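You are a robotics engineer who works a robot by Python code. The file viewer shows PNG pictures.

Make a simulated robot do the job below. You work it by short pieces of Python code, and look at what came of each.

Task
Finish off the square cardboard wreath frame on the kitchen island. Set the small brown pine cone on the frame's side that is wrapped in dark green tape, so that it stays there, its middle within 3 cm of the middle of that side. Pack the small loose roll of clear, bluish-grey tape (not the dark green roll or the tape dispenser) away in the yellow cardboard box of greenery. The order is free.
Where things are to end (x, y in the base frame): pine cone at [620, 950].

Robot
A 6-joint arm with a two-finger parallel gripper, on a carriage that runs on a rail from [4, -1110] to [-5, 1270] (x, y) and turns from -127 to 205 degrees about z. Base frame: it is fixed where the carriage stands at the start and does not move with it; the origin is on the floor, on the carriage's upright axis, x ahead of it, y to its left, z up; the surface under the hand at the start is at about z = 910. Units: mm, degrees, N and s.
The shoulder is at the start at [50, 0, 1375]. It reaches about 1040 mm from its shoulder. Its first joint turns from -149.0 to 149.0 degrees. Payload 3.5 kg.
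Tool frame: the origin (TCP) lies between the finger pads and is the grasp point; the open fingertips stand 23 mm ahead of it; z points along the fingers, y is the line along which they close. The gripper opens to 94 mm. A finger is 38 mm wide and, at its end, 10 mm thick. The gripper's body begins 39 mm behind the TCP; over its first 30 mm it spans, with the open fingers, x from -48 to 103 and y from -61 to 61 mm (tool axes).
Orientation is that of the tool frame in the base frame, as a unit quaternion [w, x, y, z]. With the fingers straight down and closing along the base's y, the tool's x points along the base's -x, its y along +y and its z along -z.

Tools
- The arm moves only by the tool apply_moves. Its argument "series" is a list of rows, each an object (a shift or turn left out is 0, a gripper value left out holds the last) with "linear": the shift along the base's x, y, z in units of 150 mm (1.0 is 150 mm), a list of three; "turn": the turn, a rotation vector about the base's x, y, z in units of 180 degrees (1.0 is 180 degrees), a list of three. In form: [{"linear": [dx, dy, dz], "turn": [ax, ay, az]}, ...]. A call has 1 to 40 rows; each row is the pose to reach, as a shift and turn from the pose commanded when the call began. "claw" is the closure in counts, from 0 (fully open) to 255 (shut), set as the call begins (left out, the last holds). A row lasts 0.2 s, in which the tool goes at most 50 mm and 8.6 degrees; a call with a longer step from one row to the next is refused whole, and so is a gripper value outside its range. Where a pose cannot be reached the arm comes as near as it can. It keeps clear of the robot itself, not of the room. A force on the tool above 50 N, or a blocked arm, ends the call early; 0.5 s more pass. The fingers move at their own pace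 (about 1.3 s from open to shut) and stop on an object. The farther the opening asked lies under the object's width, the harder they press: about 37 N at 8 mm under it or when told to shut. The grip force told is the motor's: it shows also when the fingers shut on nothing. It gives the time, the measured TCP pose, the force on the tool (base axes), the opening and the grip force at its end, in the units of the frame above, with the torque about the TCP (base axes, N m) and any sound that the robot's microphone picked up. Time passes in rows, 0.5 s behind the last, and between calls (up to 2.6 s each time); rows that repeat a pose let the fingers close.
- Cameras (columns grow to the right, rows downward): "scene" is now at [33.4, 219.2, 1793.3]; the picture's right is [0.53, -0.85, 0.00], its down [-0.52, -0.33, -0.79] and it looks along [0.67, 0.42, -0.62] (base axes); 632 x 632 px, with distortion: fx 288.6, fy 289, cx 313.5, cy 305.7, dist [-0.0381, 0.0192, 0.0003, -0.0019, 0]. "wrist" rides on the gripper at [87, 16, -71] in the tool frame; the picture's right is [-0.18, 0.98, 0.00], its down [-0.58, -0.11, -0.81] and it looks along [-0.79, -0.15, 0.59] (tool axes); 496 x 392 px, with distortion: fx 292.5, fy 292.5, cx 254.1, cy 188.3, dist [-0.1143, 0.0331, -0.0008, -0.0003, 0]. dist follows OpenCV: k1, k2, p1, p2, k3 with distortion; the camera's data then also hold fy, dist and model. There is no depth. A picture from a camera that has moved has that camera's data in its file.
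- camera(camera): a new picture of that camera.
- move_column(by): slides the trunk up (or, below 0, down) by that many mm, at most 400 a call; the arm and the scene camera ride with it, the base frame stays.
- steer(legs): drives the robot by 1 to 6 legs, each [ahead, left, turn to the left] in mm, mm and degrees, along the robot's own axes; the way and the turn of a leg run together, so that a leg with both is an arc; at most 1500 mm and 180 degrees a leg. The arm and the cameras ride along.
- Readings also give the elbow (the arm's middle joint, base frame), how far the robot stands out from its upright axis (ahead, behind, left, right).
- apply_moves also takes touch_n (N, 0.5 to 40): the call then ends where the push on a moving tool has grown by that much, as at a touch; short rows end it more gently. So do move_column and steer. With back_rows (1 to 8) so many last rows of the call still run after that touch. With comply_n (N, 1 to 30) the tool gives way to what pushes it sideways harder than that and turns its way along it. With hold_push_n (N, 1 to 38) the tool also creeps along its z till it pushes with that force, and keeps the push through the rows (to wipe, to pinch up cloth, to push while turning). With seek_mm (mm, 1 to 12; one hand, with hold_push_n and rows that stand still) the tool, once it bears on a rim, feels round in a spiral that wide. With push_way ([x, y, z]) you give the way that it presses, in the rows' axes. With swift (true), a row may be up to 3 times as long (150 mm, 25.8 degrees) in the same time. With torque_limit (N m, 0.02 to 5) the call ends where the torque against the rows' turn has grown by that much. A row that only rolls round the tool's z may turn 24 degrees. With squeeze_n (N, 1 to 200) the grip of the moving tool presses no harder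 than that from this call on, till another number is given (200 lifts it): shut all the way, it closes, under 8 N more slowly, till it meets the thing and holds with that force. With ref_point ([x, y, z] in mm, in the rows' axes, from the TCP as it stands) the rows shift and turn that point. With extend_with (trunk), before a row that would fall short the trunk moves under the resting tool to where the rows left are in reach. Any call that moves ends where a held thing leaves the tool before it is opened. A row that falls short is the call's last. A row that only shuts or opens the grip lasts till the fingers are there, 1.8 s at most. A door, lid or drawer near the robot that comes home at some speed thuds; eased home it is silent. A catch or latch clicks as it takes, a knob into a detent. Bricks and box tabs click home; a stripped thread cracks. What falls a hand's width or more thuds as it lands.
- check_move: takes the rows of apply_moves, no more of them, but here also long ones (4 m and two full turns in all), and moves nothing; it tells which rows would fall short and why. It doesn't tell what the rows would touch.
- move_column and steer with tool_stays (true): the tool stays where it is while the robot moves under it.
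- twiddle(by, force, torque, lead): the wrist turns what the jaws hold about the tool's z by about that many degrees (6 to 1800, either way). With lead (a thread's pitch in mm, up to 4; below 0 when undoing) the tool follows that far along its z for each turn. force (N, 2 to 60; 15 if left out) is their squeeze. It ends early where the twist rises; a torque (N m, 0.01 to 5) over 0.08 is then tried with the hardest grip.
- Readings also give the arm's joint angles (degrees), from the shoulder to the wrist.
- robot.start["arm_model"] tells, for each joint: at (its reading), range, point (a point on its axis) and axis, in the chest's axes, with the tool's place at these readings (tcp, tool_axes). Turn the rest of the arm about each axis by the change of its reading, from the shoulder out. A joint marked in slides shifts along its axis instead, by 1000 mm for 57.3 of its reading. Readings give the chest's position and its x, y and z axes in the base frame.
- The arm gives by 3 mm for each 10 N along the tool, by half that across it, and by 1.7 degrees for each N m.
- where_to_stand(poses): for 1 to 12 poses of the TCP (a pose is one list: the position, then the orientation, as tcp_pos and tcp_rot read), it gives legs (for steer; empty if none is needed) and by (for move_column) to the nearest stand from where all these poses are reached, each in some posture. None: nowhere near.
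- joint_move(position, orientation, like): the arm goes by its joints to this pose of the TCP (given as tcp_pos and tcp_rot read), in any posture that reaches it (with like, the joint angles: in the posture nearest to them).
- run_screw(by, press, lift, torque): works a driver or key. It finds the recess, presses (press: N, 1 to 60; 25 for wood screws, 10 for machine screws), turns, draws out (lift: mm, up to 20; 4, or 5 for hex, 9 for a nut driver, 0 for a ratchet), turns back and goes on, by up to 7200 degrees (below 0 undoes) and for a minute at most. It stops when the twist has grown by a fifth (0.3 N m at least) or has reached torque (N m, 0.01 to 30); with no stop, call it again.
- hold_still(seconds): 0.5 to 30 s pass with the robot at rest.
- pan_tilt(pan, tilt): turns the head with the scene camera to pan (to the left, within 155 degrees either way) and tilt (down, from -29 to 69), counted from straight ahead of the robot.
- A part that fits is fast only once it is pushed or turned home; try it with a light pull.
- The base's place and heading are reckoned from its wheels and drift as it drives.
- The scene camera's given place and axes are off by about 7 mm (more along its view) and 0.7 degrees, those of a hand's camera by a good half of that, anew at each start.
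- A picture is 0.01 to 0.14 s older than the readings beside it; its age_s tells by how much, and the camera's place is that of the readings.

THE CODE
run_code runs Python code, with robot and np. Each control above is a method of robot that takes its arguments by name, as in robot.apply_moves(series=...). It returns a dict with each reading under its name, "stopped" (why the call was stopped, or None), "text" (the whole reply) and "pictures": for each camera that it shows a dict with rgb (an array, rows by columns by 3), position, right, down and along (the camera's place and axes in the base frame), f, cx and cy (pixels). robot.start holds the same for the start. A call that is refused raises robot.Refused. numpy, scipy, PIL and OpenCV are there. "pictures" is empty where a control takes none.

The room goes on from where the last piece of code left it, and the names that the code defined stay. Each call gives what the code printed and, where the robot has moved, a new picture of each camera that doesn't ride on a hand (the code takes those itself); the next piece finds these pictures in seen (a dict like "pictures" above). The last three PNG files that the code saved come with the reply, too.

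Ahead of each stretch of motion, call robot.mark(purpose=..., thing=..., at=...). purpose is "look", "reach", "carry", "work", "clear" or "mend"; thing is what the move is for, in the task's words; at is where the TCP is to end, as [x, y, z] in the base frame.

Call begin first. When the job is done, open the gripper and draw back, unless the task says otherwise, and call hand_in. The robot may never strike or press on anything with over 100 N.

Request:
begin()

```text
The code runs in /workdir/runs/start0.
clock: 0.0
tcp_pos: [590.6, 121.3, 1203.9]
tcp_rot: [0.0, 0.0, 1.0, 0.0]
contact_force: [0.2, 0.0, 0.0]
ft_torque: [0.0, 0.0, 0.04]
gripper_width: 94.1
grip_force: 0.1
joint angles: [-12.6, 0.0, 4.4, 4.4, 0.0, -90.0, 12.6]
elbow: [494.0, 98.5, 1374.8]
trunk travel left (down, up): [-900.0, 70.0]
robot x, y, heading: [-2.1, -2.5, 0.1]
stands out: [638.0, 219.0, 1480.0, 1321.0]
chest position: [-0.1, 0.8, 1375.9]
chest axes: [[1.0, 0.0, 0.0], [0.0, 1.0, 0.0], [0.0, 0.0, 1.0]]
head pan, tilt: [32.2, 38.2]
at 0 s; pictures: scene
```

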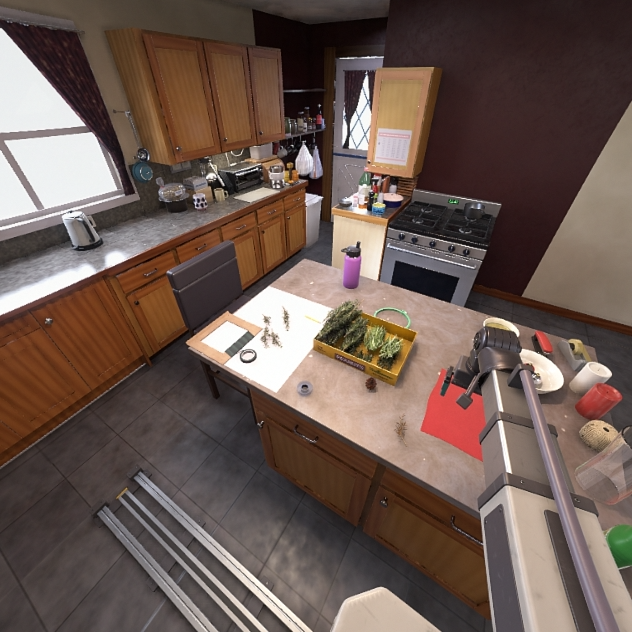

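```python
import cv2, json
from PIL import Image
print({k:v for k,v in robot.start.items() if k not in ('pictures','text')})
p=robot.start['pictures']['scene']
print({k:v for k,v in p.items() if k!='rgb'})
def crop(p,box,s,name):
    im=Image.fromarray(p['rgb']).crop(box)
    im=im.resize((im.width*s,im.height*s),Image.LANCZOS); im.save(name)
crop(p,(170,260,430,430),5,'a.png')
w=robot.camera(camera='wrist')['pictures']['wrist']
print({k:v for k,v in w.items() if k!='rgb'})
Image.fromarray(w['rgb']).resize((992,784),Image.LANCZOS).save('w.png')
```

```text
{'stopped': None, 'clock': 0.0, 'tcp_pos': [590.6, 121.3, 1203.9], 'tcp_rot': [0.0, 0.0, 1.0, 0.0], 'contact_force': [0.2, 0.0, 0.0], 'ft_torque': [0.0, 0.0, 0.04], 'gripper_width': 94.1, 'grip_force': 0.1, 'joint angles': [-12.6, 0.0, 4.4, 4.4, 0.0, -90.0, 12.6], 'elbow': [494.0, 98.5, 1374.8], 'trunk travel left (down, up)': [-900.0, 70.0], 'robot x, y, heading': [-2.1, -2.5, 0.1], 'stands out': [638.0, 219.0, 1480.0, 1321.0], 'chest position': [-0.1, 0.8, 1375.9], 'chest axes': [[1.0, 0.0, 0.0], [0.0, 1.0, 0.0], [0.0, 0.0, 1.0]], 'head pan, tilt': [32.2, 38.2], 'arm_model': {'at': [-12.64, 0.0, 4.41, 4.41, 0.0, -90.0, 12.65], 'range': [[-147.0, 147.0], [0.0, 0.0], [0.0, 14.0], [0.0, 14.0], [-164.0, 164.0], [-115.0, 115.0], [-172.0, 172.0]], 'point': [[50.0, 0.0, -110.0], [50.0, 0.0, 0.0], [398.3, 78.1, 0.0], [492.9, 99.3, 0.0], [492.9, 99.3, 0.0], [590.5, 121.2, 0.0], [590.5, 121.2, -65.0]], 'axis': [[0.0, 0.0, -1.0], [0.0, 0.0, 0.0], [0.9758, 0.2189, 0.0], [0.9758, 0.2189, 0.0], [0.9758, 0.2189, 0.0], [0.2189, -0.9758, 0.0001], [0.0, -0.0001, -1.0]], 'slides': [False, False, True, True, False, False, False], 'tcp': [590.5, 121.2, -172.0], 'tool_axes': [[-1.0, 0.0, 0.0], [0.0001, 1.0, -0.0001], [0.0, -0.0001, -1.0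]]}}
{'position': array([  33.4,  219.2, 1793.3]), 'right': array([ 0.5321, -0.8467,  0.    ]), 'down': array([-0.5238, -0.3292, -0.7857]), 'along': array([ 0.6652,  0.4181, -0.6187]), 'f': 288.6, 'cx': 313.5, 'cy': 305.7, 'fy': 289.0, 'dist': array([-0.0381,  0.0192,  0.0003, -0.0019,  0.    ]), 'model': 'radial', 'age_s': 0.052}
{'position': array([ 504.4,  135.9, 1273.5]), 'right': array([ 1.841e-01,  9.829e-01, -7.000e-04]), 'down': array([ 0.5805, -0.1082,  0.8071]), 'along': array([ 0.7932, -0.1489, -0.5904]), 'f': 292.5, 'cx': 254.1, 'cy': 188.3, 'fy': 292.5, 'dist': array([-0.1143,  0.0331, -0.0008, -0.0003,  0.    ]), 'model': 'radial', 'age_s': 0.029}
at 0 s; pictures: a.png, w.png
```

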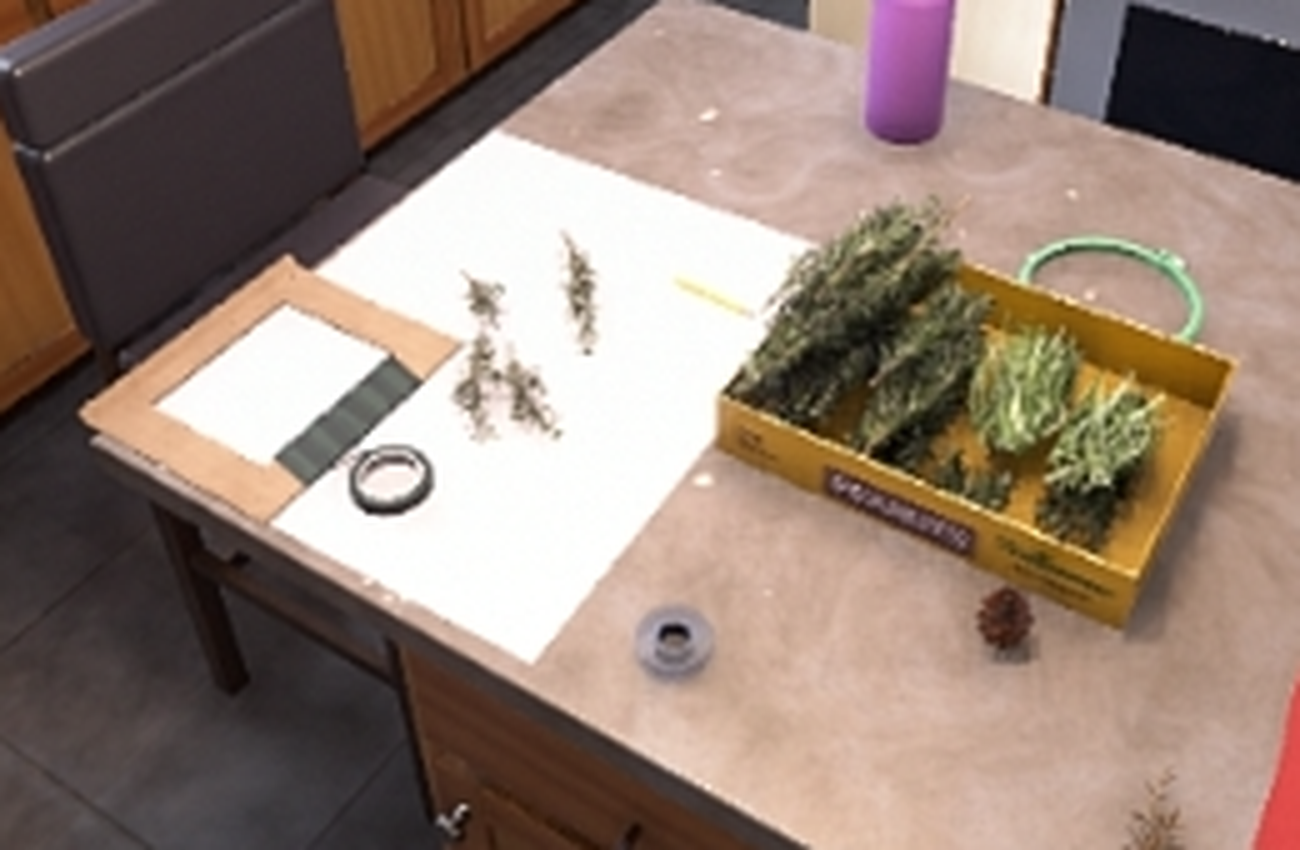

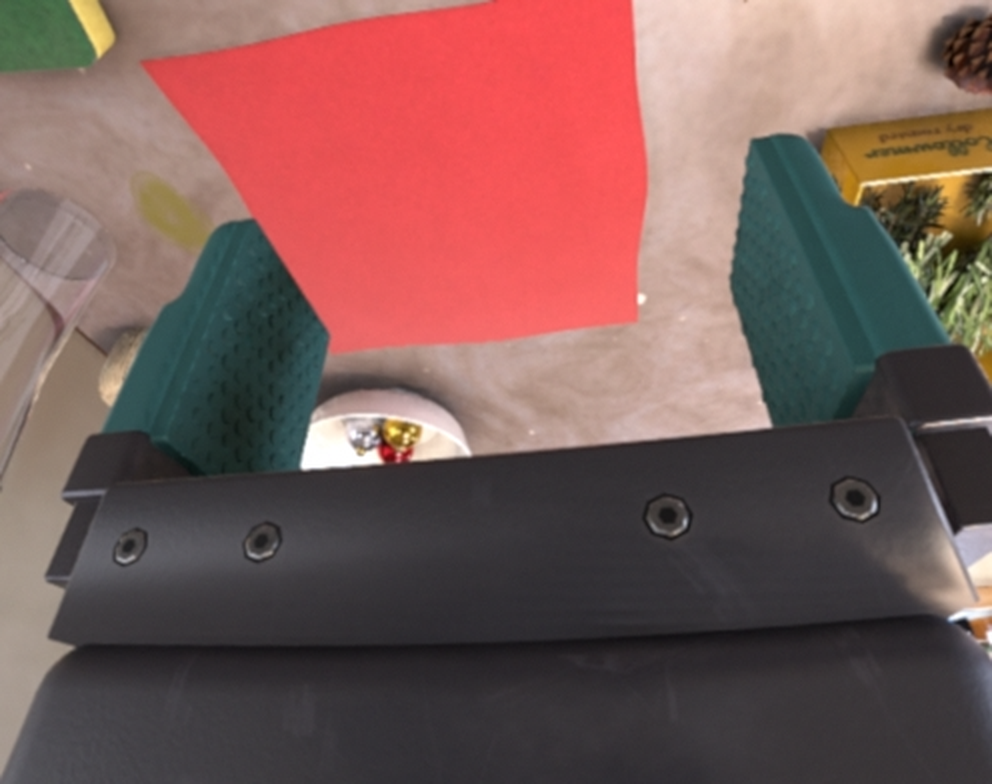

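```python
from scipy.spatial.transform import Rotation as R
def KK(p): return np.array([[p['f'],0,p['cx']],[0,p.get('fy',p['f']),p['cy']],[0,0,1.]])
def ray(p,u,v):
    n=cv2.undistortPointsIter(np.array([[[u,v]]],float),KK(p),np.array(p['dist'],float),None,None,(3,100,1e-9))[0,0]
    d=n[0]*np.array(p['right'])+n[1]*np.array(p['down'])+np.array(p['along'])
    return np.array(p['position'],float),d/np.linalg.norm(d)
def onz(p,u,v,z):
    o,d=ray(p,u,v); return o+d*(z-o[2])/d[2]
def proj(p,X):
    X=np.atleast_2d(np.array(X,float))-p['position']
    c=np.stack([X@p['right'],X@p['down'],X@p['along']],1)
    return cv2.projectPoints(c,np.zeros(3),np.zeros(3),KK(p),np.array(p['dist'],float))[0][:,0]
def tri(obs):
    A=np.zeros((3,3));b=np.zeros(3)
    rs=[ray(*o) for o in obs]
    for o,d in rs:
        M=np.eye(3)-np.outer(d,d);A+=M;b+=M@o
    X=np.linalg.solve(A,b)
    return X,[float(np.linalg.norm(np.cross(X-o,d))) for o,d in rs]
np.set_printoptions(precision=1,suppress=True)
S0=p;W0=w
c=lambda x,y:(170+(x+.5)/5-.5,260+(y+.5)/5-.5)
cw=lambda x,y:((x+.5)/2-.5,(y+.5)/2-.5)
for n,xy,z in [('cone',(1005,618),930),('tape',(674,638),925),('greenmid',(347,419),915),('g1',(272,460),915),('g2',(305,485),915),('g3',(424,381),915),('g4',(392,354),915),('greenroll',(391,477),920),
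 ('box bot FR',(1124,630),910),('box bot FL',(718,450),910),('box top FR',(1138,578),970),('box top FL',(720,392),970),('box top BR',(1240,360),970),('edge1',(95,440),910),('edge2',(810,848),910),('bottle',(905,125),910)]:
    print(n,onz(p,*c(*xy),z))
print(tri([(p,*c(1124,630)),(w,*cw(826,129))]))
print(tri([(p,*c(1138,578)),(w,*cw(861,186))]))
print(tri([(p,*c(1005,618)),(w,*cw(982,55))]))
print(tri([(p,442,368),(w,*cw(637,321))]))
crop(p,(290,290,430,410),9,'a.png')
crop(p,(180,300,290,390),10,'b.png')
print(robot.start['text'])
```

```text
cone [688.4 386.5 930. ]
tape [550.1 582.3 925. ]
greenmid [592.5 942.4 915. ]
g1 [525.  961.7 915. ]
g2 [519.9 919.2 915. ]
g3 [662.2 917.8 915. ]
g4 [673.  964.7 915. ]
greenroll [560.4 862.7 920. ]
box bot FR [740.  311.4 910. ]
box bot FL [733.5 660.6 910. ]
box top FR [739.8 312.  970. ]
box top FL [740.5 663.1 970. ]
box top BR [1002.1  315.7  970. ]
edge1 [ 464.2 1108.6  910. ]
edge2 [470.8 424.9 910. ]
bottle [1248.4  743.5  910. ]
(array([748.7, 313. , 904.3]), [3.376210465995257, 3.37621046599559])
(array([746.6, 312.7, 969.7]), [5.0047247230848795, 5.004724723084563])
(array([697.6, 389.2, 923.7]), [3.633185910208814, 3.633185910208806])
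(array([910.6, 178.9, 921. ]), [3.2102529111449147, 3.2102529111449467])
clock: 0.0
tcp_pos: [590.6, 121.3, 1203.9]
tcp_rot: [0.0, 0.0, 1.0, 0.0]
contact_force: [0.2, 0.0, 0.0]
ft_torque: [0.0, 0.0, 0.04]
gripper_width: 94.1
grip_force: 0.1
joint angles: [-12.6, 0.0, 4.4, 4.4, 0.0, -90.0, 12.6]
elbow: [494.0, 98.5, 1374.8]
trunk travel left (down, up): [-900.0, 70.0]
robot x, y, heading: [-2.1, -2.5, 0.1]
stands out: [638.0, 219.0, 1480.0, 1321.0]
chest position: [-0.1, 0.8, 1375.9]
chest axes: [[1.0, 0.0, 0.0], [0.0, 1.0, 0.0], [0.0, 0.0, 1.0]]
head pan, tilt: [32.2, 38.2]
at 0 s; pictures: a.png, b.png
```

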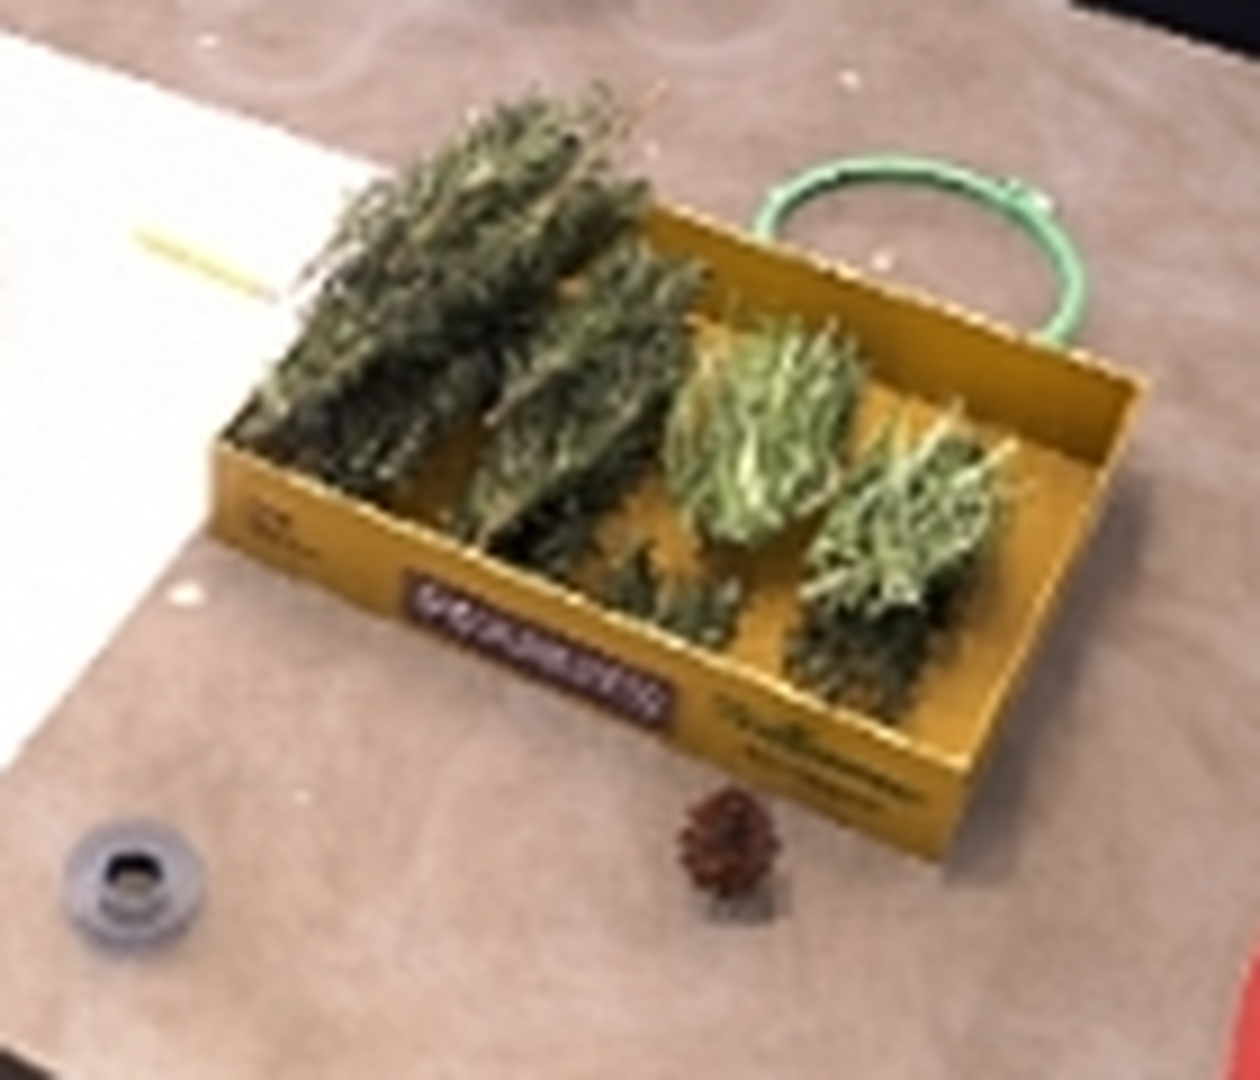

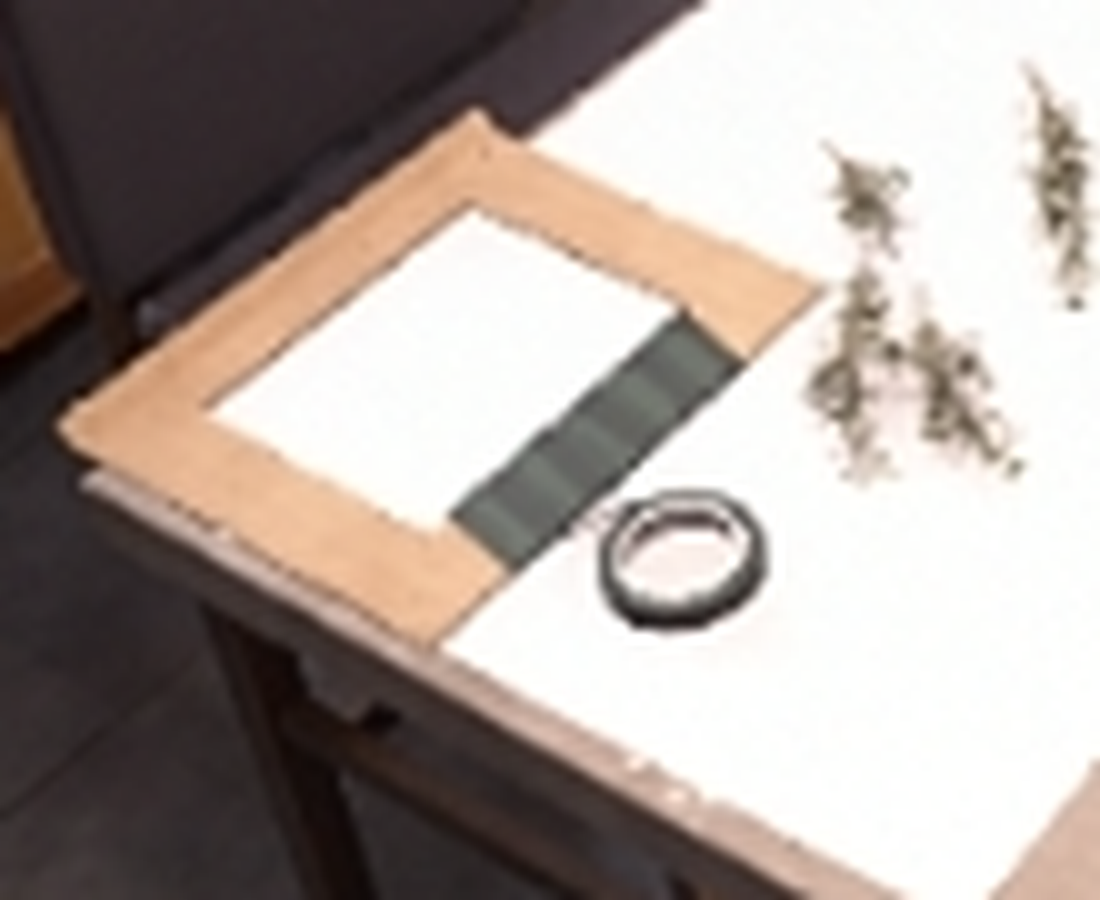

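```python
print(robot.where_to_stand(poses=[[697,389,935,0,0,1,0],[620,950,938,0,0,1,0],[555,585,935,0,0,1,0],[900,370,940,0,0,1,0]])['text'])
robot.mark(purpose='reach',thing='small brown pine cone',at=[697,389,935])
r=robot.steer(legs=[[0,330,0]])
print(r['text'])
W1=robot.camera(camera='wrist')['pictures']['wrist']
def sv(w,name='w.png',s=2): Image.fromarray(w['rgb']).resize((w['rgb'].shape[1]*s,w['rgb'].shape[0]*s),Image.LANCZOS).save(name)
sv(W1)
```

```text
legs: None
by: None
clock: 2.9
tcp_pos: [589.1, 466.1, 1202.4]
tcp_rot: [0.001, -0.002, 1.0, 0.0]
contact_force: [-0.6, 0.5, 0.0]
ft_torque: [-0.01, 0.01, 0.03]
gripper_width: 94.1
grip_force: 0.0
joint angles: [-12.6, 0.0, 4.4, 4.4, 0.0, -90.0, 12.6]
elbow: [490.6, 444.9, 1374.2]
trunk travel left (down, up): [-900.0, 70.0]
robot x, y, heading: [-2.2, 340.6, 0.4]
stands out: [639.0, 219.0, 1137.0, 1663.0]
chest position: [-0.4, 342.2, 1373.5]
chest axes: [[1.0, 0.0039, -0.0002], [-0.0039, 1.0, -0.0001], [0.0002, 0.0001, 1.0]]
head pan, tilt: [32.2, 38.2]
at 3 s; pictures: scene, w.png
```

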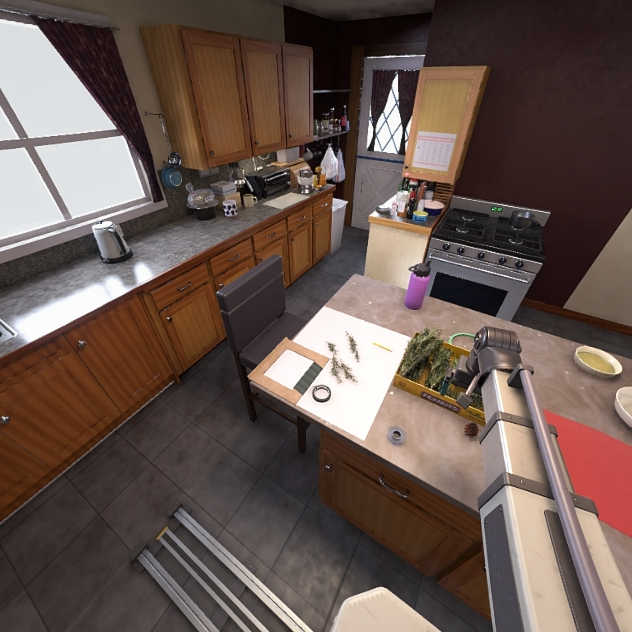

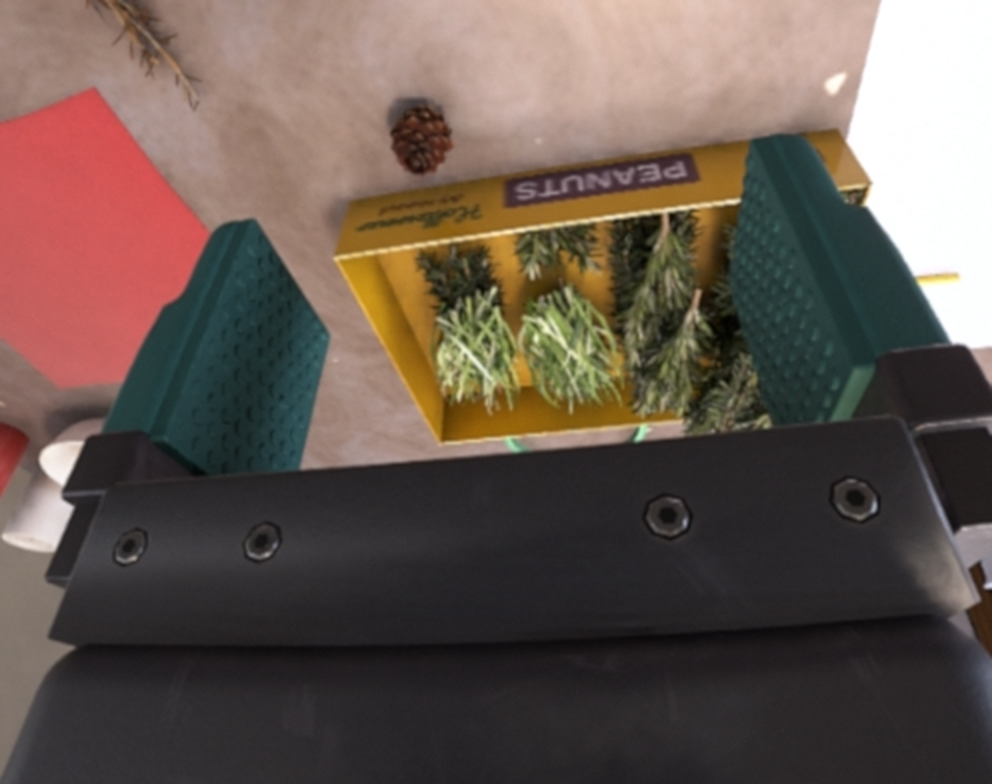

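```python
S1=seen['scene']
print({k:v for k,v in S1.items() if k!='rgb'})
print('box bot FR',tri([(W0,*cw(826,129)),(W1,*cw(351,201))]))
print('box top FR',tri([(W0,*cw(861,186)),(W1,*cw(336,258))]))
print('cone',tri([(W0,*cw(982,55)),(W1,*cw(421,140))]))
crop(W1,(170,30,250,110),12,'w.png')
crop(S1,(370,390,500,470),9,'a.png')
crop(S1,(240,325,370,425),9,'b.png')
def rows_to(cur,tgt): return [{'linear':list((np.array(tgt)-cur)/150)}]
cur=np.array(r['tcp_pos'])
for t in [(697,389,1202),(697,389,1150),(697,389,1000),(697,389,935),(620,950,1202),(620,950,940),(900,370,1202),(950,370,1202)]:
    print(t,robot.check_move(series=rows_to(cur,t))['text'])
for t in [(697,389,935),(620,950,938),(555,585,935),(900,370,940)]:
    print(t,robot.where_to_stand(poses=[[*t,0,0,1,0]])['text'])
```

```text
{'position': array([  31.8,  561.9, 1793.3]), 'right': array([ 0.5, -0.8,  0. ]), 'down': array([-0.5, -0.3, -0.8]), 'along': array([ 0.7,  0.4, -0.6]), 'f': 288.6, 'cx': 313.5, 'cy': 305.7, 'fy': 289.0, 'dist': array([-0.,  0.,  0., -0.,  0.]), 'model': 'radial', 'age_s': 0.029}
box bot FR (array([749.5, 313.5, 906.4]), [1.4536706945379367, 1.4536706945378044])
box top FR (array([749.9, 313.8, 970.5]), [1.9106500264196982, 1.910650026419778])
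cone (array([697. , 387.3, 929.2]), [1.2113882392429294, 1.2113882392428765])
(697, 389, 1202) every row is in reach
(697, 389, 1150) would fall short: row 1 (row 1: the arm can't take that pose from this posture; short by 140.0 mm and 0.0 degrees; no clear posture reaches the last pose from here; with extend_with the robot looks for a place from which the rows are in reach)
(697, 389, 1000) would fall short: row 1 (row 1: the arm can't take that pose from this posture; short by 241.0 mm and 0.0 degrees; no clear posture reaches the last pose from here; with extend_with the robot looks for a place from which the rows are in reach)
(697, 389, 935) would fall short: row 1 (row 1: the arm can't take that pose from this posture; short by 298.0 mm and 0.0 degrees; no clear posture reaches the last pose from here; with extend_with the robot looks for a place from which the rows are in reach)
(620, 950, 1202) every row is in reach
(620, 950, 940) would fall short: row 1 (row 1: the arm can't take that pose from this posture; short by 549.0 mm and 0.0 degrees; no clear posture reaches the last pose from here; with extend_with the robot looks for a place from which the rows are in reach)
(900, 370, 1202) every row is in reach
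(950, 370, 1202) would fall short: row 1 (row 1: joint 2, 3 at its end (1 is at the shoulder); short by 31.0 mm and 0.0 degrees; no clear posture reaches the last pose from here; with extend_with the robot looks for a place from which the rows are in reach)
(697, 389, 935) legs: None
by: None
(620, 950, 938) legs: None
by: None
(555, 585, 935) legs: None
by: None
(900, 370, 940) legs: None
by: None
at 3 s; pictures: scene, w.png, a.png, b.png
```

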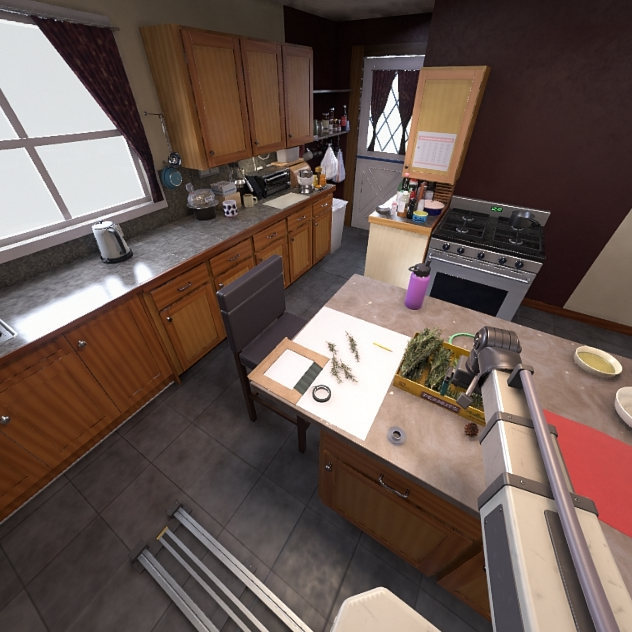

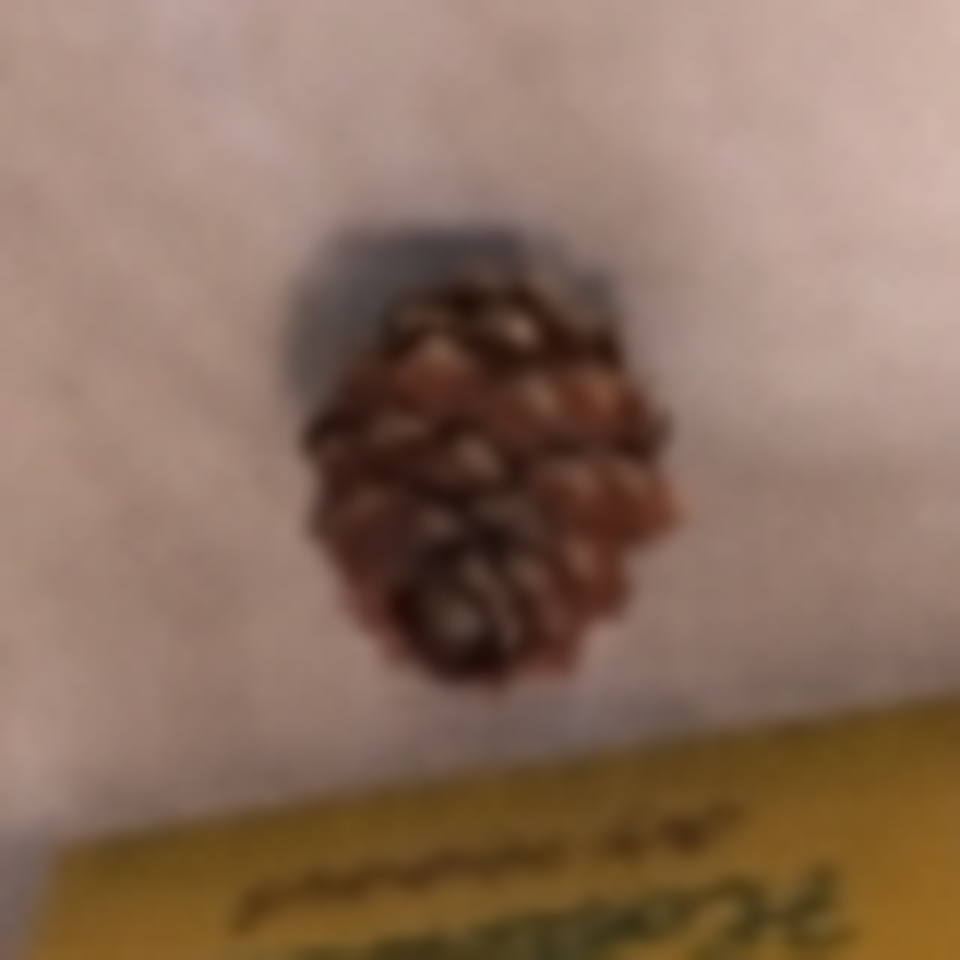

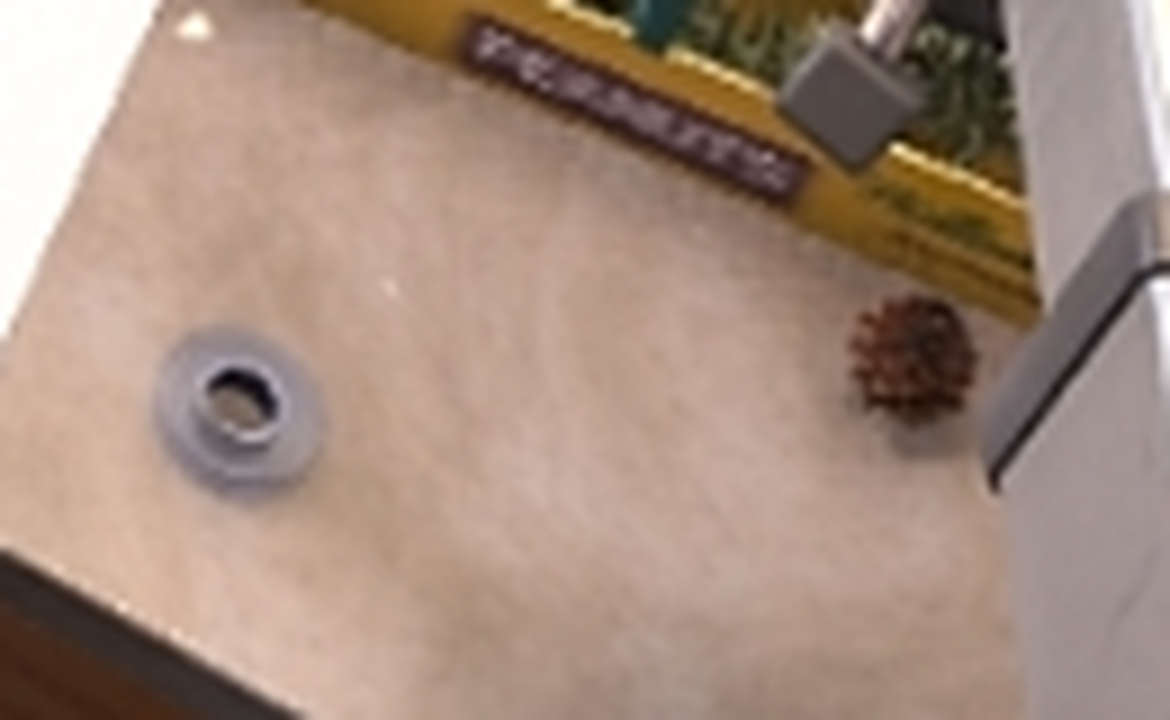

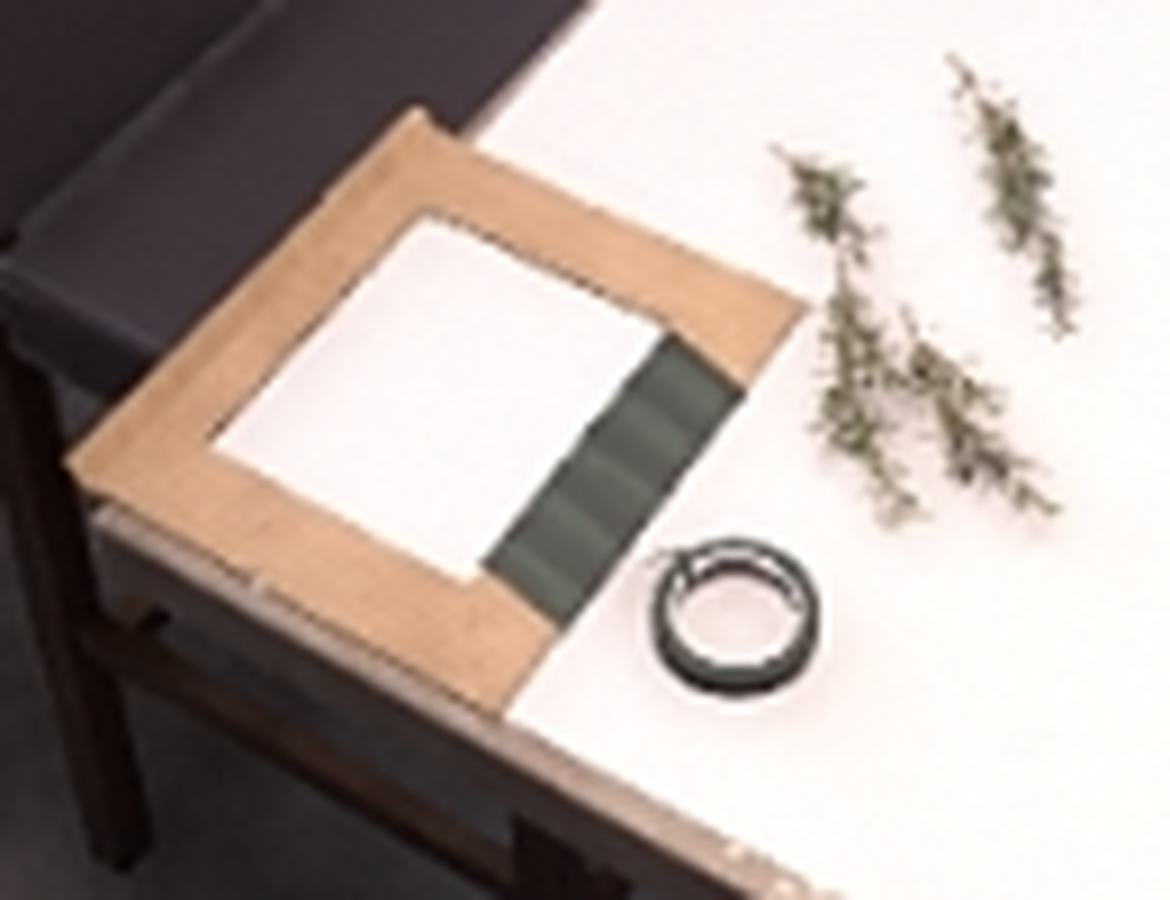

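```python
for dz in (-5,-10,-20,-30,-40,-50,10,20,30,40,50):
    print(dz,robot.check_move(series=[{'linear':[0,0,dz/150]}])['text'][:150])
print(robot.check_move(series=[{'linear':[0,0,-10*i/150]} for i in range(1,21)])['text'])
try: print(robot.check_move(series=[{'linear':[0,0,-10*i/150]} for i in range(1,21)],extend_with='trunk')['text'])
except Exception as e: print(e)
def cc(box,s): return lambda x,y:(box[0]+(x+.5)/s-.5,box[1]+(y+.5)/s-.5)
a0=cc((290,290),9);b0=cc((180,300),10);a1=cc((370,390),9);b1=cc((240,325),9)
for n,q0,q1 in [('g1',(450,518),(482,567)),('g2',(513,571),(562,631)),('g3',(747,362),(746,394)),('g4',(683,312),(671,331)),('c_far',(824,290),(810,304)),('c_near',(436,647),(502,714)),('in1',(207,408),(212,445)),('in2',(474,206),(429,214)),('in3',(432,534),(465,586)),('o1',(58,427),(66,463)),('o2',(476,110),(417,104))]:
    print(n,tri([(S0,*b0(*q0)),(S1,*b1(*q1))]),onz(S1,*b1(*q1),912))
print('tape hole',tri([(S0,*a0(133,875)),(S1,*a1(241,400))]))
print('tape mid',tri([(S0,*a0(134,886)),(S1,*a1(240,412))]))
print('cone',tri([(S0,*a0(729,843)),(S1,*a1(913,359))]))
print(onz(S1,*a1(154,412),915),onz(S1,*a1(326,412),915))
w1=cc((170,30),12)
for z in (910,930,950): print(z,onz(W1,*w1(305,470),z),onz(W1,*w1(680,470),z),onz(W1,*w1(455,620),z),onz(W1,*w1(490,265),z))
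```

```text
-5 would fall short: row 1 (row 1: the arm can't take that pose from this posture; short by 5.0 mm and 0.0 degrees; no clear posture reaches the last pos
-10 would fall short: row 1 (row 1: the arm can't take that pose from this posture; short by 10.0 mm and 0.0 degrees; no clear posture reaches the last po
-20 would fall short: row 1 (row 1: the arm can't take that pose from this posture; short by 20.0 mm and 0.0 degrees; no clear posture reaches the last po
-30 would fall short: row 1 (row 1: the arm can't take that pose from this posture; short by 30.0 mm and 0.0 degrees; no clear posture reaches the last po
-40 would fall short: row 1 (row 1: the arm can't take that pose from this posture; short by 39.0 mm and 0.0 degrees; no clear posture reaches the last po
-50 would fall short: row 1 (row 1: the arm can't take that pose from this posture; short by 49.0 mm and 0.0 degrees; the last pose is in reach with the t
10 would fall short: row 1 (row 1: the arm can't take that pose from this posture; short by 10.0 mm and 0.0 degrees; no clear posture reaches the last po
20 would fall short: row 1 (row 1: the arm can't take that pose from this posture; short by 20.0 mm and 0.0 degrees; no clear posture reaches the last po
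30 would fall short: row 1 (row 1: the arm can't take that pose from this posture; short by 30.0 mm and 0.0 degrees; no clear posture reaches the last po
40 would fall short: row 1 (row 1: the arm can't take that pose from this posture; short by 41.0 mm and 0.0 degrees; no clear posture reaches the last po
50 would fall short: row 1 (row 1: the arm can't take that pose from this posture; short by 51.0 mm and 0.0 degrees; the last pose is in reach with the t
would fall short: row 1, 2, 3, 4, 5, 6, 7, 8, 9, 10, 11, 12, 13, 14, 15, 16, 17, 18, 19, 20 (row 1: the arm can't take that pose from this posture; short by 10.0 mm and 0.0 degrees; the last pose is in reach with the trunk moved by -200.0 mm; with extend_with the robot looks for a place from which the rows are in reach)
would fall short: row 1, 2, 3, 4, 5, 6, 7, 8, 9, 10, 11, 12, 13, 14, 15, 16, 17, 18, 19, 20 (row 1: the arm can't take that pose from this posture; short by 10.0 mm and 0.0 degrees; the last pose is in reach with the trunk moved by -200.0 mm; with extend_with the robot looks for a place from which the rows are in reach)
g1 (array([533.2, 968.5, 906.4]), [1.0380460523817845, 1.0380460523817092]) [531.3 966.2 912. ]
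g2 (array([524.1, 922.8, 909.6]), [0.7711559862321663, 0.771155986232205]) [523.6 921.9 912. ]
g3 (array([665.8, 922.7, 909.9]), [0.08943437635193123, 0.08943437635194912]) [664.4 921.8 912. ]
g4 (array([675.9, 968.1, 910.9]), [1.5438519203572907, 1.5438519203575392]) [677. 968. 912.]
c_far (array([720. , 923.1, 912.7]), [2.1906249261307273, 2.190624926130818]) [723.3 923.9 912. ]
c_near (array([481.1, 922.1, 907.3]), [1.6466801267741047, 1.6466801267742084]) [480.5 920.5 912. ]
in1 (array([ 517.7, 1096.2,  915. ]), [0.7126665198246561, 0.712666519824721]) [ 520.1 1098.2  912. ]
in2 (array([ 679.1, 1102.5,  907.5]), [0.574822386376124, 0.5748223863763587]) [ 676.5 1100.   912. ]
in3 (array([523.8, 970.2, 904. ]), [0.709229147938975, 0.7092291479389518]) [520.2 966.7 912. ]
o1 (array([ 476.4, 1141.1,  915.4]), [1.5179634645478972, 1.517963464547903]) [ 479.9 1143.8  912. ]
o2 (array([ 723.5, 1142.4,  919.1]), [2.0535760639066867, 2.053576063906815]) [ 731.8 1148.   912. ]
tape hole (array([555.9, 585.9, 920.2]), [1.31235827418555, 1.312358274185545])
tape mid (array([554.7, 584.8, 915. ]), [1.2418184857217867, 1.2418184857216068])
cone (array([693.4, 387.7, 925. ]), [1.145641865452574, 1.1456418654526141])
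[540.2 610.5 915. ] [572.1 559.  915. ]
910 [700.9 362.2 910. ] [709.2 404.1 910. ] [723.2 373.1 910. ] [681.1 390.1 910. ]
930 [689.8 368.7 930. ] [697.6 408.3 930. ] [710.9 379.1 930. ] [671.1 395.1 930. ]
950 [678.8 375.3 950. ] [686.1 412.6 950. ] [698.6 385.  950. ] [661.1 400.1 950. ]
at 3 s; pictures: scene
```

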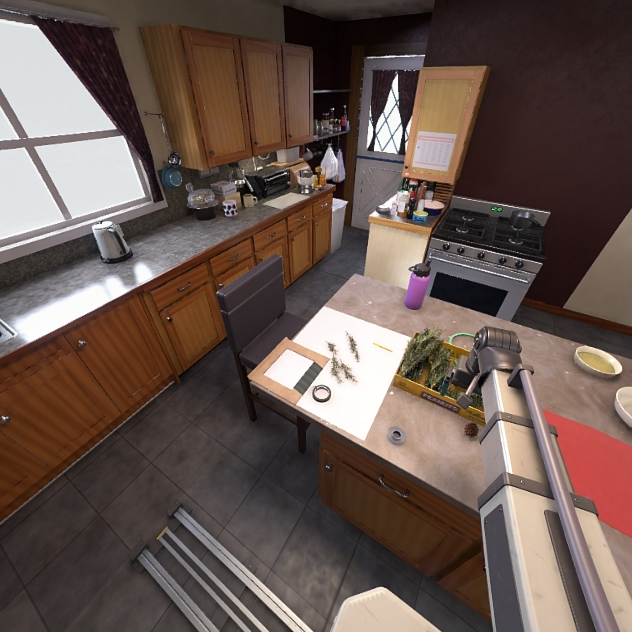

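```python
def quatR(q): return R.from_quat([q[1],q[2],q[3],q[0]])
DOWN=quatR([0,0,1,0])
def plan(r,tgt,Rt=None,step=42,astep=7.5,nmin=2):
    cur=np.array(r['tcp_pos']); t=np.array(list(tgt)+([cur[2]] if len(tgt)==2 else []),float)
    d=t-cur
    rv=np.zeros(3) if Rt is None else (Rt*quatR(r['tcp_rot']).inv()).as_rotvec(degrees=True)
    n=max(nmin,int(np.ceil(1.5*max(np.linalg.norm(d)/step,np.linalg.norm(rv)/astep))))
    s=np.arange(1,n+1)/n; s=3*s**2-2*s**3
    return [{'linear':[float(x) for x in d*k/150],'turn':[float(x) for x in rv*k/180]} for k in s]
def brief(r):
    print({k:r.get(k) for k in ('stopped','clock','tcp_pos','tcp_rot','contact_force','gripper_width','grip_force','joint angles')})
def wcam(): return robot.camera(camera='wrist')['pictures']['wrist']
robot.mark(purpose='reach',thing='small brown pine cone',at=[696,387,938])
r=robot.apply_moves(series=plan(r,(695,387),DOWN),claw=55)
print(r['text'])
W2=wcam(); sv(W2,'w2.png')
r=robot.move_column(by=-185)
print(r['text'])
W3=wcam(); sv(W3,'w3.png')
```

```text
clock: 4.4
tcp_pos: [693.8, 386.5, 1202.5]
tcp_rot: [0.0, -0.002, 1.0, 0.0]
contact_force: [0.1, 0.5, -0.2]
ft_torque: [-0.05, -0.01, 0.03]
gripper_width: 74.0
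grip_force: 0.1
joint angles: [-3.7, 0.0, 7.1, 7.1, 0.0, -90.1, 3.7]
elbow: [597.0, 379.8, 1375.4]
joints allow a turn about the tool's z of: [160.0, -170.0]
trunk travel left (down, up): [-900.0, 70.0]
robot x, y, heading: [-2.2, 340.6, 0.4]
stands out: [744.0, 219.0, 1137.0, 1663.0]
chest position: [-0.7, 342.1, 1373.6]
chest axes: [[1.0, 0.0039, 0.0], [-0.0039, 1.0, 0.0], [0.0, 0.0, 1.0]]
head pan, tilt: [32.2, 38.2]
clock: 7.0
tcp_pos: [693.9, 385.7, 1018.1]
tcp_rot: [0.001, -0.002, 1.0, 0.0]
contact_force: [-0.2, -0.2, 0.7]
ft_torque: [0.02, 0.0, 0.01]
gripper_width: 74.0
grip_force: 0.1
joint angles: [-3.7, 0.0, 7.1, 7.1, 0.0, -90.0, 3.7]
elbow: [594.1, 378.6, 1187.3]
trunk travel left (down, up): [-715.0, 255.0]
robot x, y, heading: [-2.2, 340.6, 0.4]
stands out: [744.0, 218.0, 1137.0, 1663.0]
chest position: [-1.7, 342.6, 1190.4]
chest axes: [[1.0, 0.0039, 0.0], [-0.0039, 1.0, 0.0], [0.0, 0.0, 1.0]]
head pan, tilt: [32.2, 38.2]
at 7 s; pictures: scene, w2.png, w3.png
```

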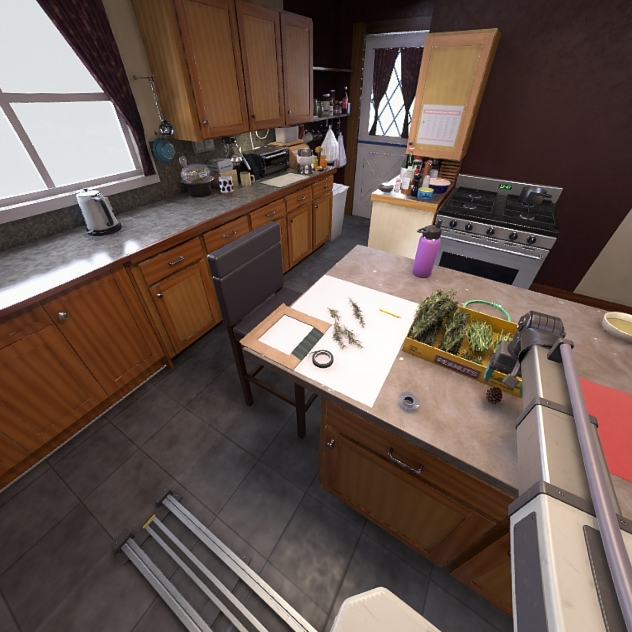

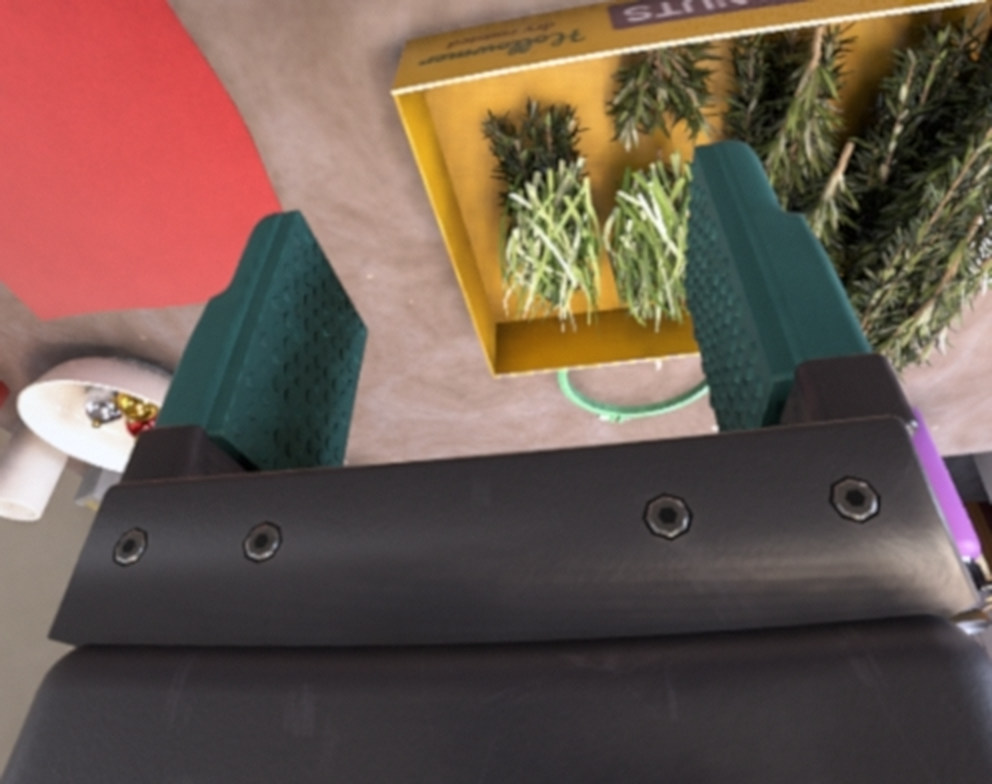

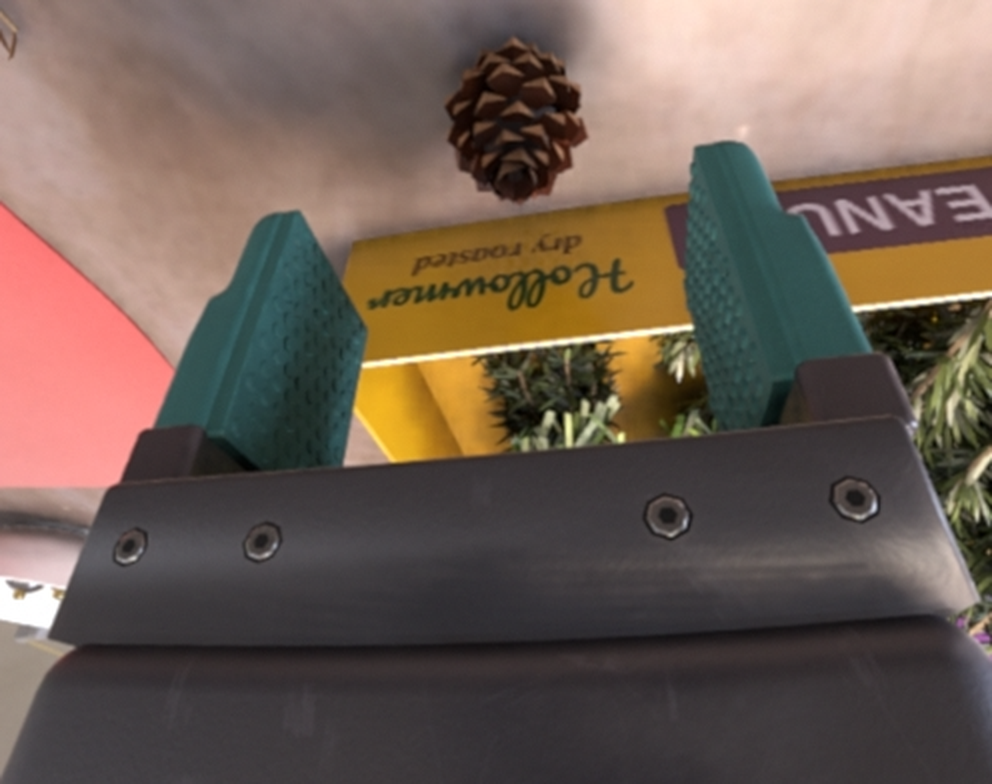

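```python
S2=seen['scene']
print('tip',tri([(W1,*w1(455,620)),(W3,*cw(516,181))]))
print('mid',tri([(W0,*cw(982,55)),(W1,*cw(421,140)),(W3,*cw(516,120))]))
print('right spike',tri([(W1,*w1(682,515)),(W3,*cw(589,134))]))
print('box bot',tri([(W0,*cw(826,129)),(W1,*cw(351,201)),(W2,*cw(406,42)),(W3,*cw(354,241))]))
print('box top',tri([(W0,*cw(861,186)),(W1,*cw(336,258)),(W2,*cw(393,92))]))
print('box top BR',tri([(W1,*cw(441,442)),(W2,*cw(496,375)),(S0,*a0(1148,378))]))
print('crumb',tri([(W1,*cw(539,141)),(W3,*cw(743,131))]))
for z in (925,930,935): print(z,onz(W3,*cw(446,118),z),onz(W3,*cw(586,112),z),onz(W3,*cw(516,120),z))
print(onz(W3,*cw(516,346),970))
print(proj(W3,[[693.9,385.7,z] for z in (908,930,955)])*2+.5)
```

```text
tip (array([692.8, 387.9, 962.5]), [1.6843285479107146, 1.684328547910904])
mid (array([697. , 387.3, 929.2]), [1.2100556606444026, 1.2148520983814202, 0.08326277300311642])
right spike (array([702.1, 407.7, 932.8]), [0.7226953791673474, 0.722695379167056])
box bot (array([748.5, 312.9, 907.4]), [1.6762256263616906, 1.6311586997326353, 0.983552943957406, 0.2140181956222502])
box top (array([748.6, 313.4, 971.3]), [2.435261878223819, 1.6775161330812116, 1.3124841375019334])
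box top BR (array([1002.3,  317.8,  971.8]), [0.5671240051825833, 2.0299066983130043, 2.1169139248388973])
crumb (array([725.3, 461.1, 906.4]), [0.7875035296311429, 0.7875035296310642])
925 [694.9 366.4 925. ] [700.4 407.7 925. ] [699.4 386.8 925. ]
930 [692.2 367.5 930. ] [697.5 407.5 930. ] [696.6 387.2 930. ]
935 [689.6 368.5 935. ] [694.7 407.3 935. ] [693.8 387.7 935. ]
[750.3 377.7 970. ]
[[509.   76.5]
 [509.1 112.5]
 [509.3 162. ]]
at 7 s; pictures: none, as the robot has not moved
```

```python
robot.mark(purpose='reach',thing='small brown pine cone',at=[694,386,937])
r=robot.move_column(by=-81); brief(r)
W4=wcam(); sv(W4,'w2.png')
if not r['stopped']:
    r=robot.apply_moves(series=[{'linear':[0,0,0]}],claw=255,squeeze_n=10); print(r['text'])
W5=wcam(); sv(W5,'w3.png')
rg=r
```

```text
{'stopped': None, 'clock': 8.6, 'tcp_pos': [694.1, 387.0, 938.4], 'tcp_rot': [0.001, -0.002, 1.0, 0.0], 'contact_force': [-0.2, 0.8, 0.1], 'gripper_width': 74.0, 'grip_force': 0.0, 'joint angles': [-3.7, 0.0, 7.1, 7.1, 0.0, -90.0, 3.7]}
clock: 11.6
tcp_pos: [694.2, 387.0, 938.3]
tcp_rot: [0.001, -0.002, 1.0, 0.0]
contact_force: [0.2, 0.4, -0.8]
mean force: [0.16, 0.17, 0.04]
ft_torque: [-0.02, -0.01, 0.02]
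gripper_width: 37.0
grip_force: 7.4
joint angles: [-3.7, 0.0, 7.1, 7.1, 0.0, -90.0, 3.7]
elbow: [595.1, 380.5, 1110.0]
joints allow a turn about the tool's z of: [160.0, -170.0]
trunk travel left (down, up): [-634.0, 336.0]
robot x, y, heading: [-2.2, 340.6, 0.4]
stands out: [744.0, 219.0, 1137.0, 1663.0]
chest position: [-1.4, 342.6, 1109.1]
chest axes: [[1.0, 0.0039, 0.0], [-0.0039, 1.0, 0.0], [0.0, 0.0, 1.0]]
head pan, tilt: [32.2, 38.2]
at 12 s; pictures: scene, w2.png, w3.png
```

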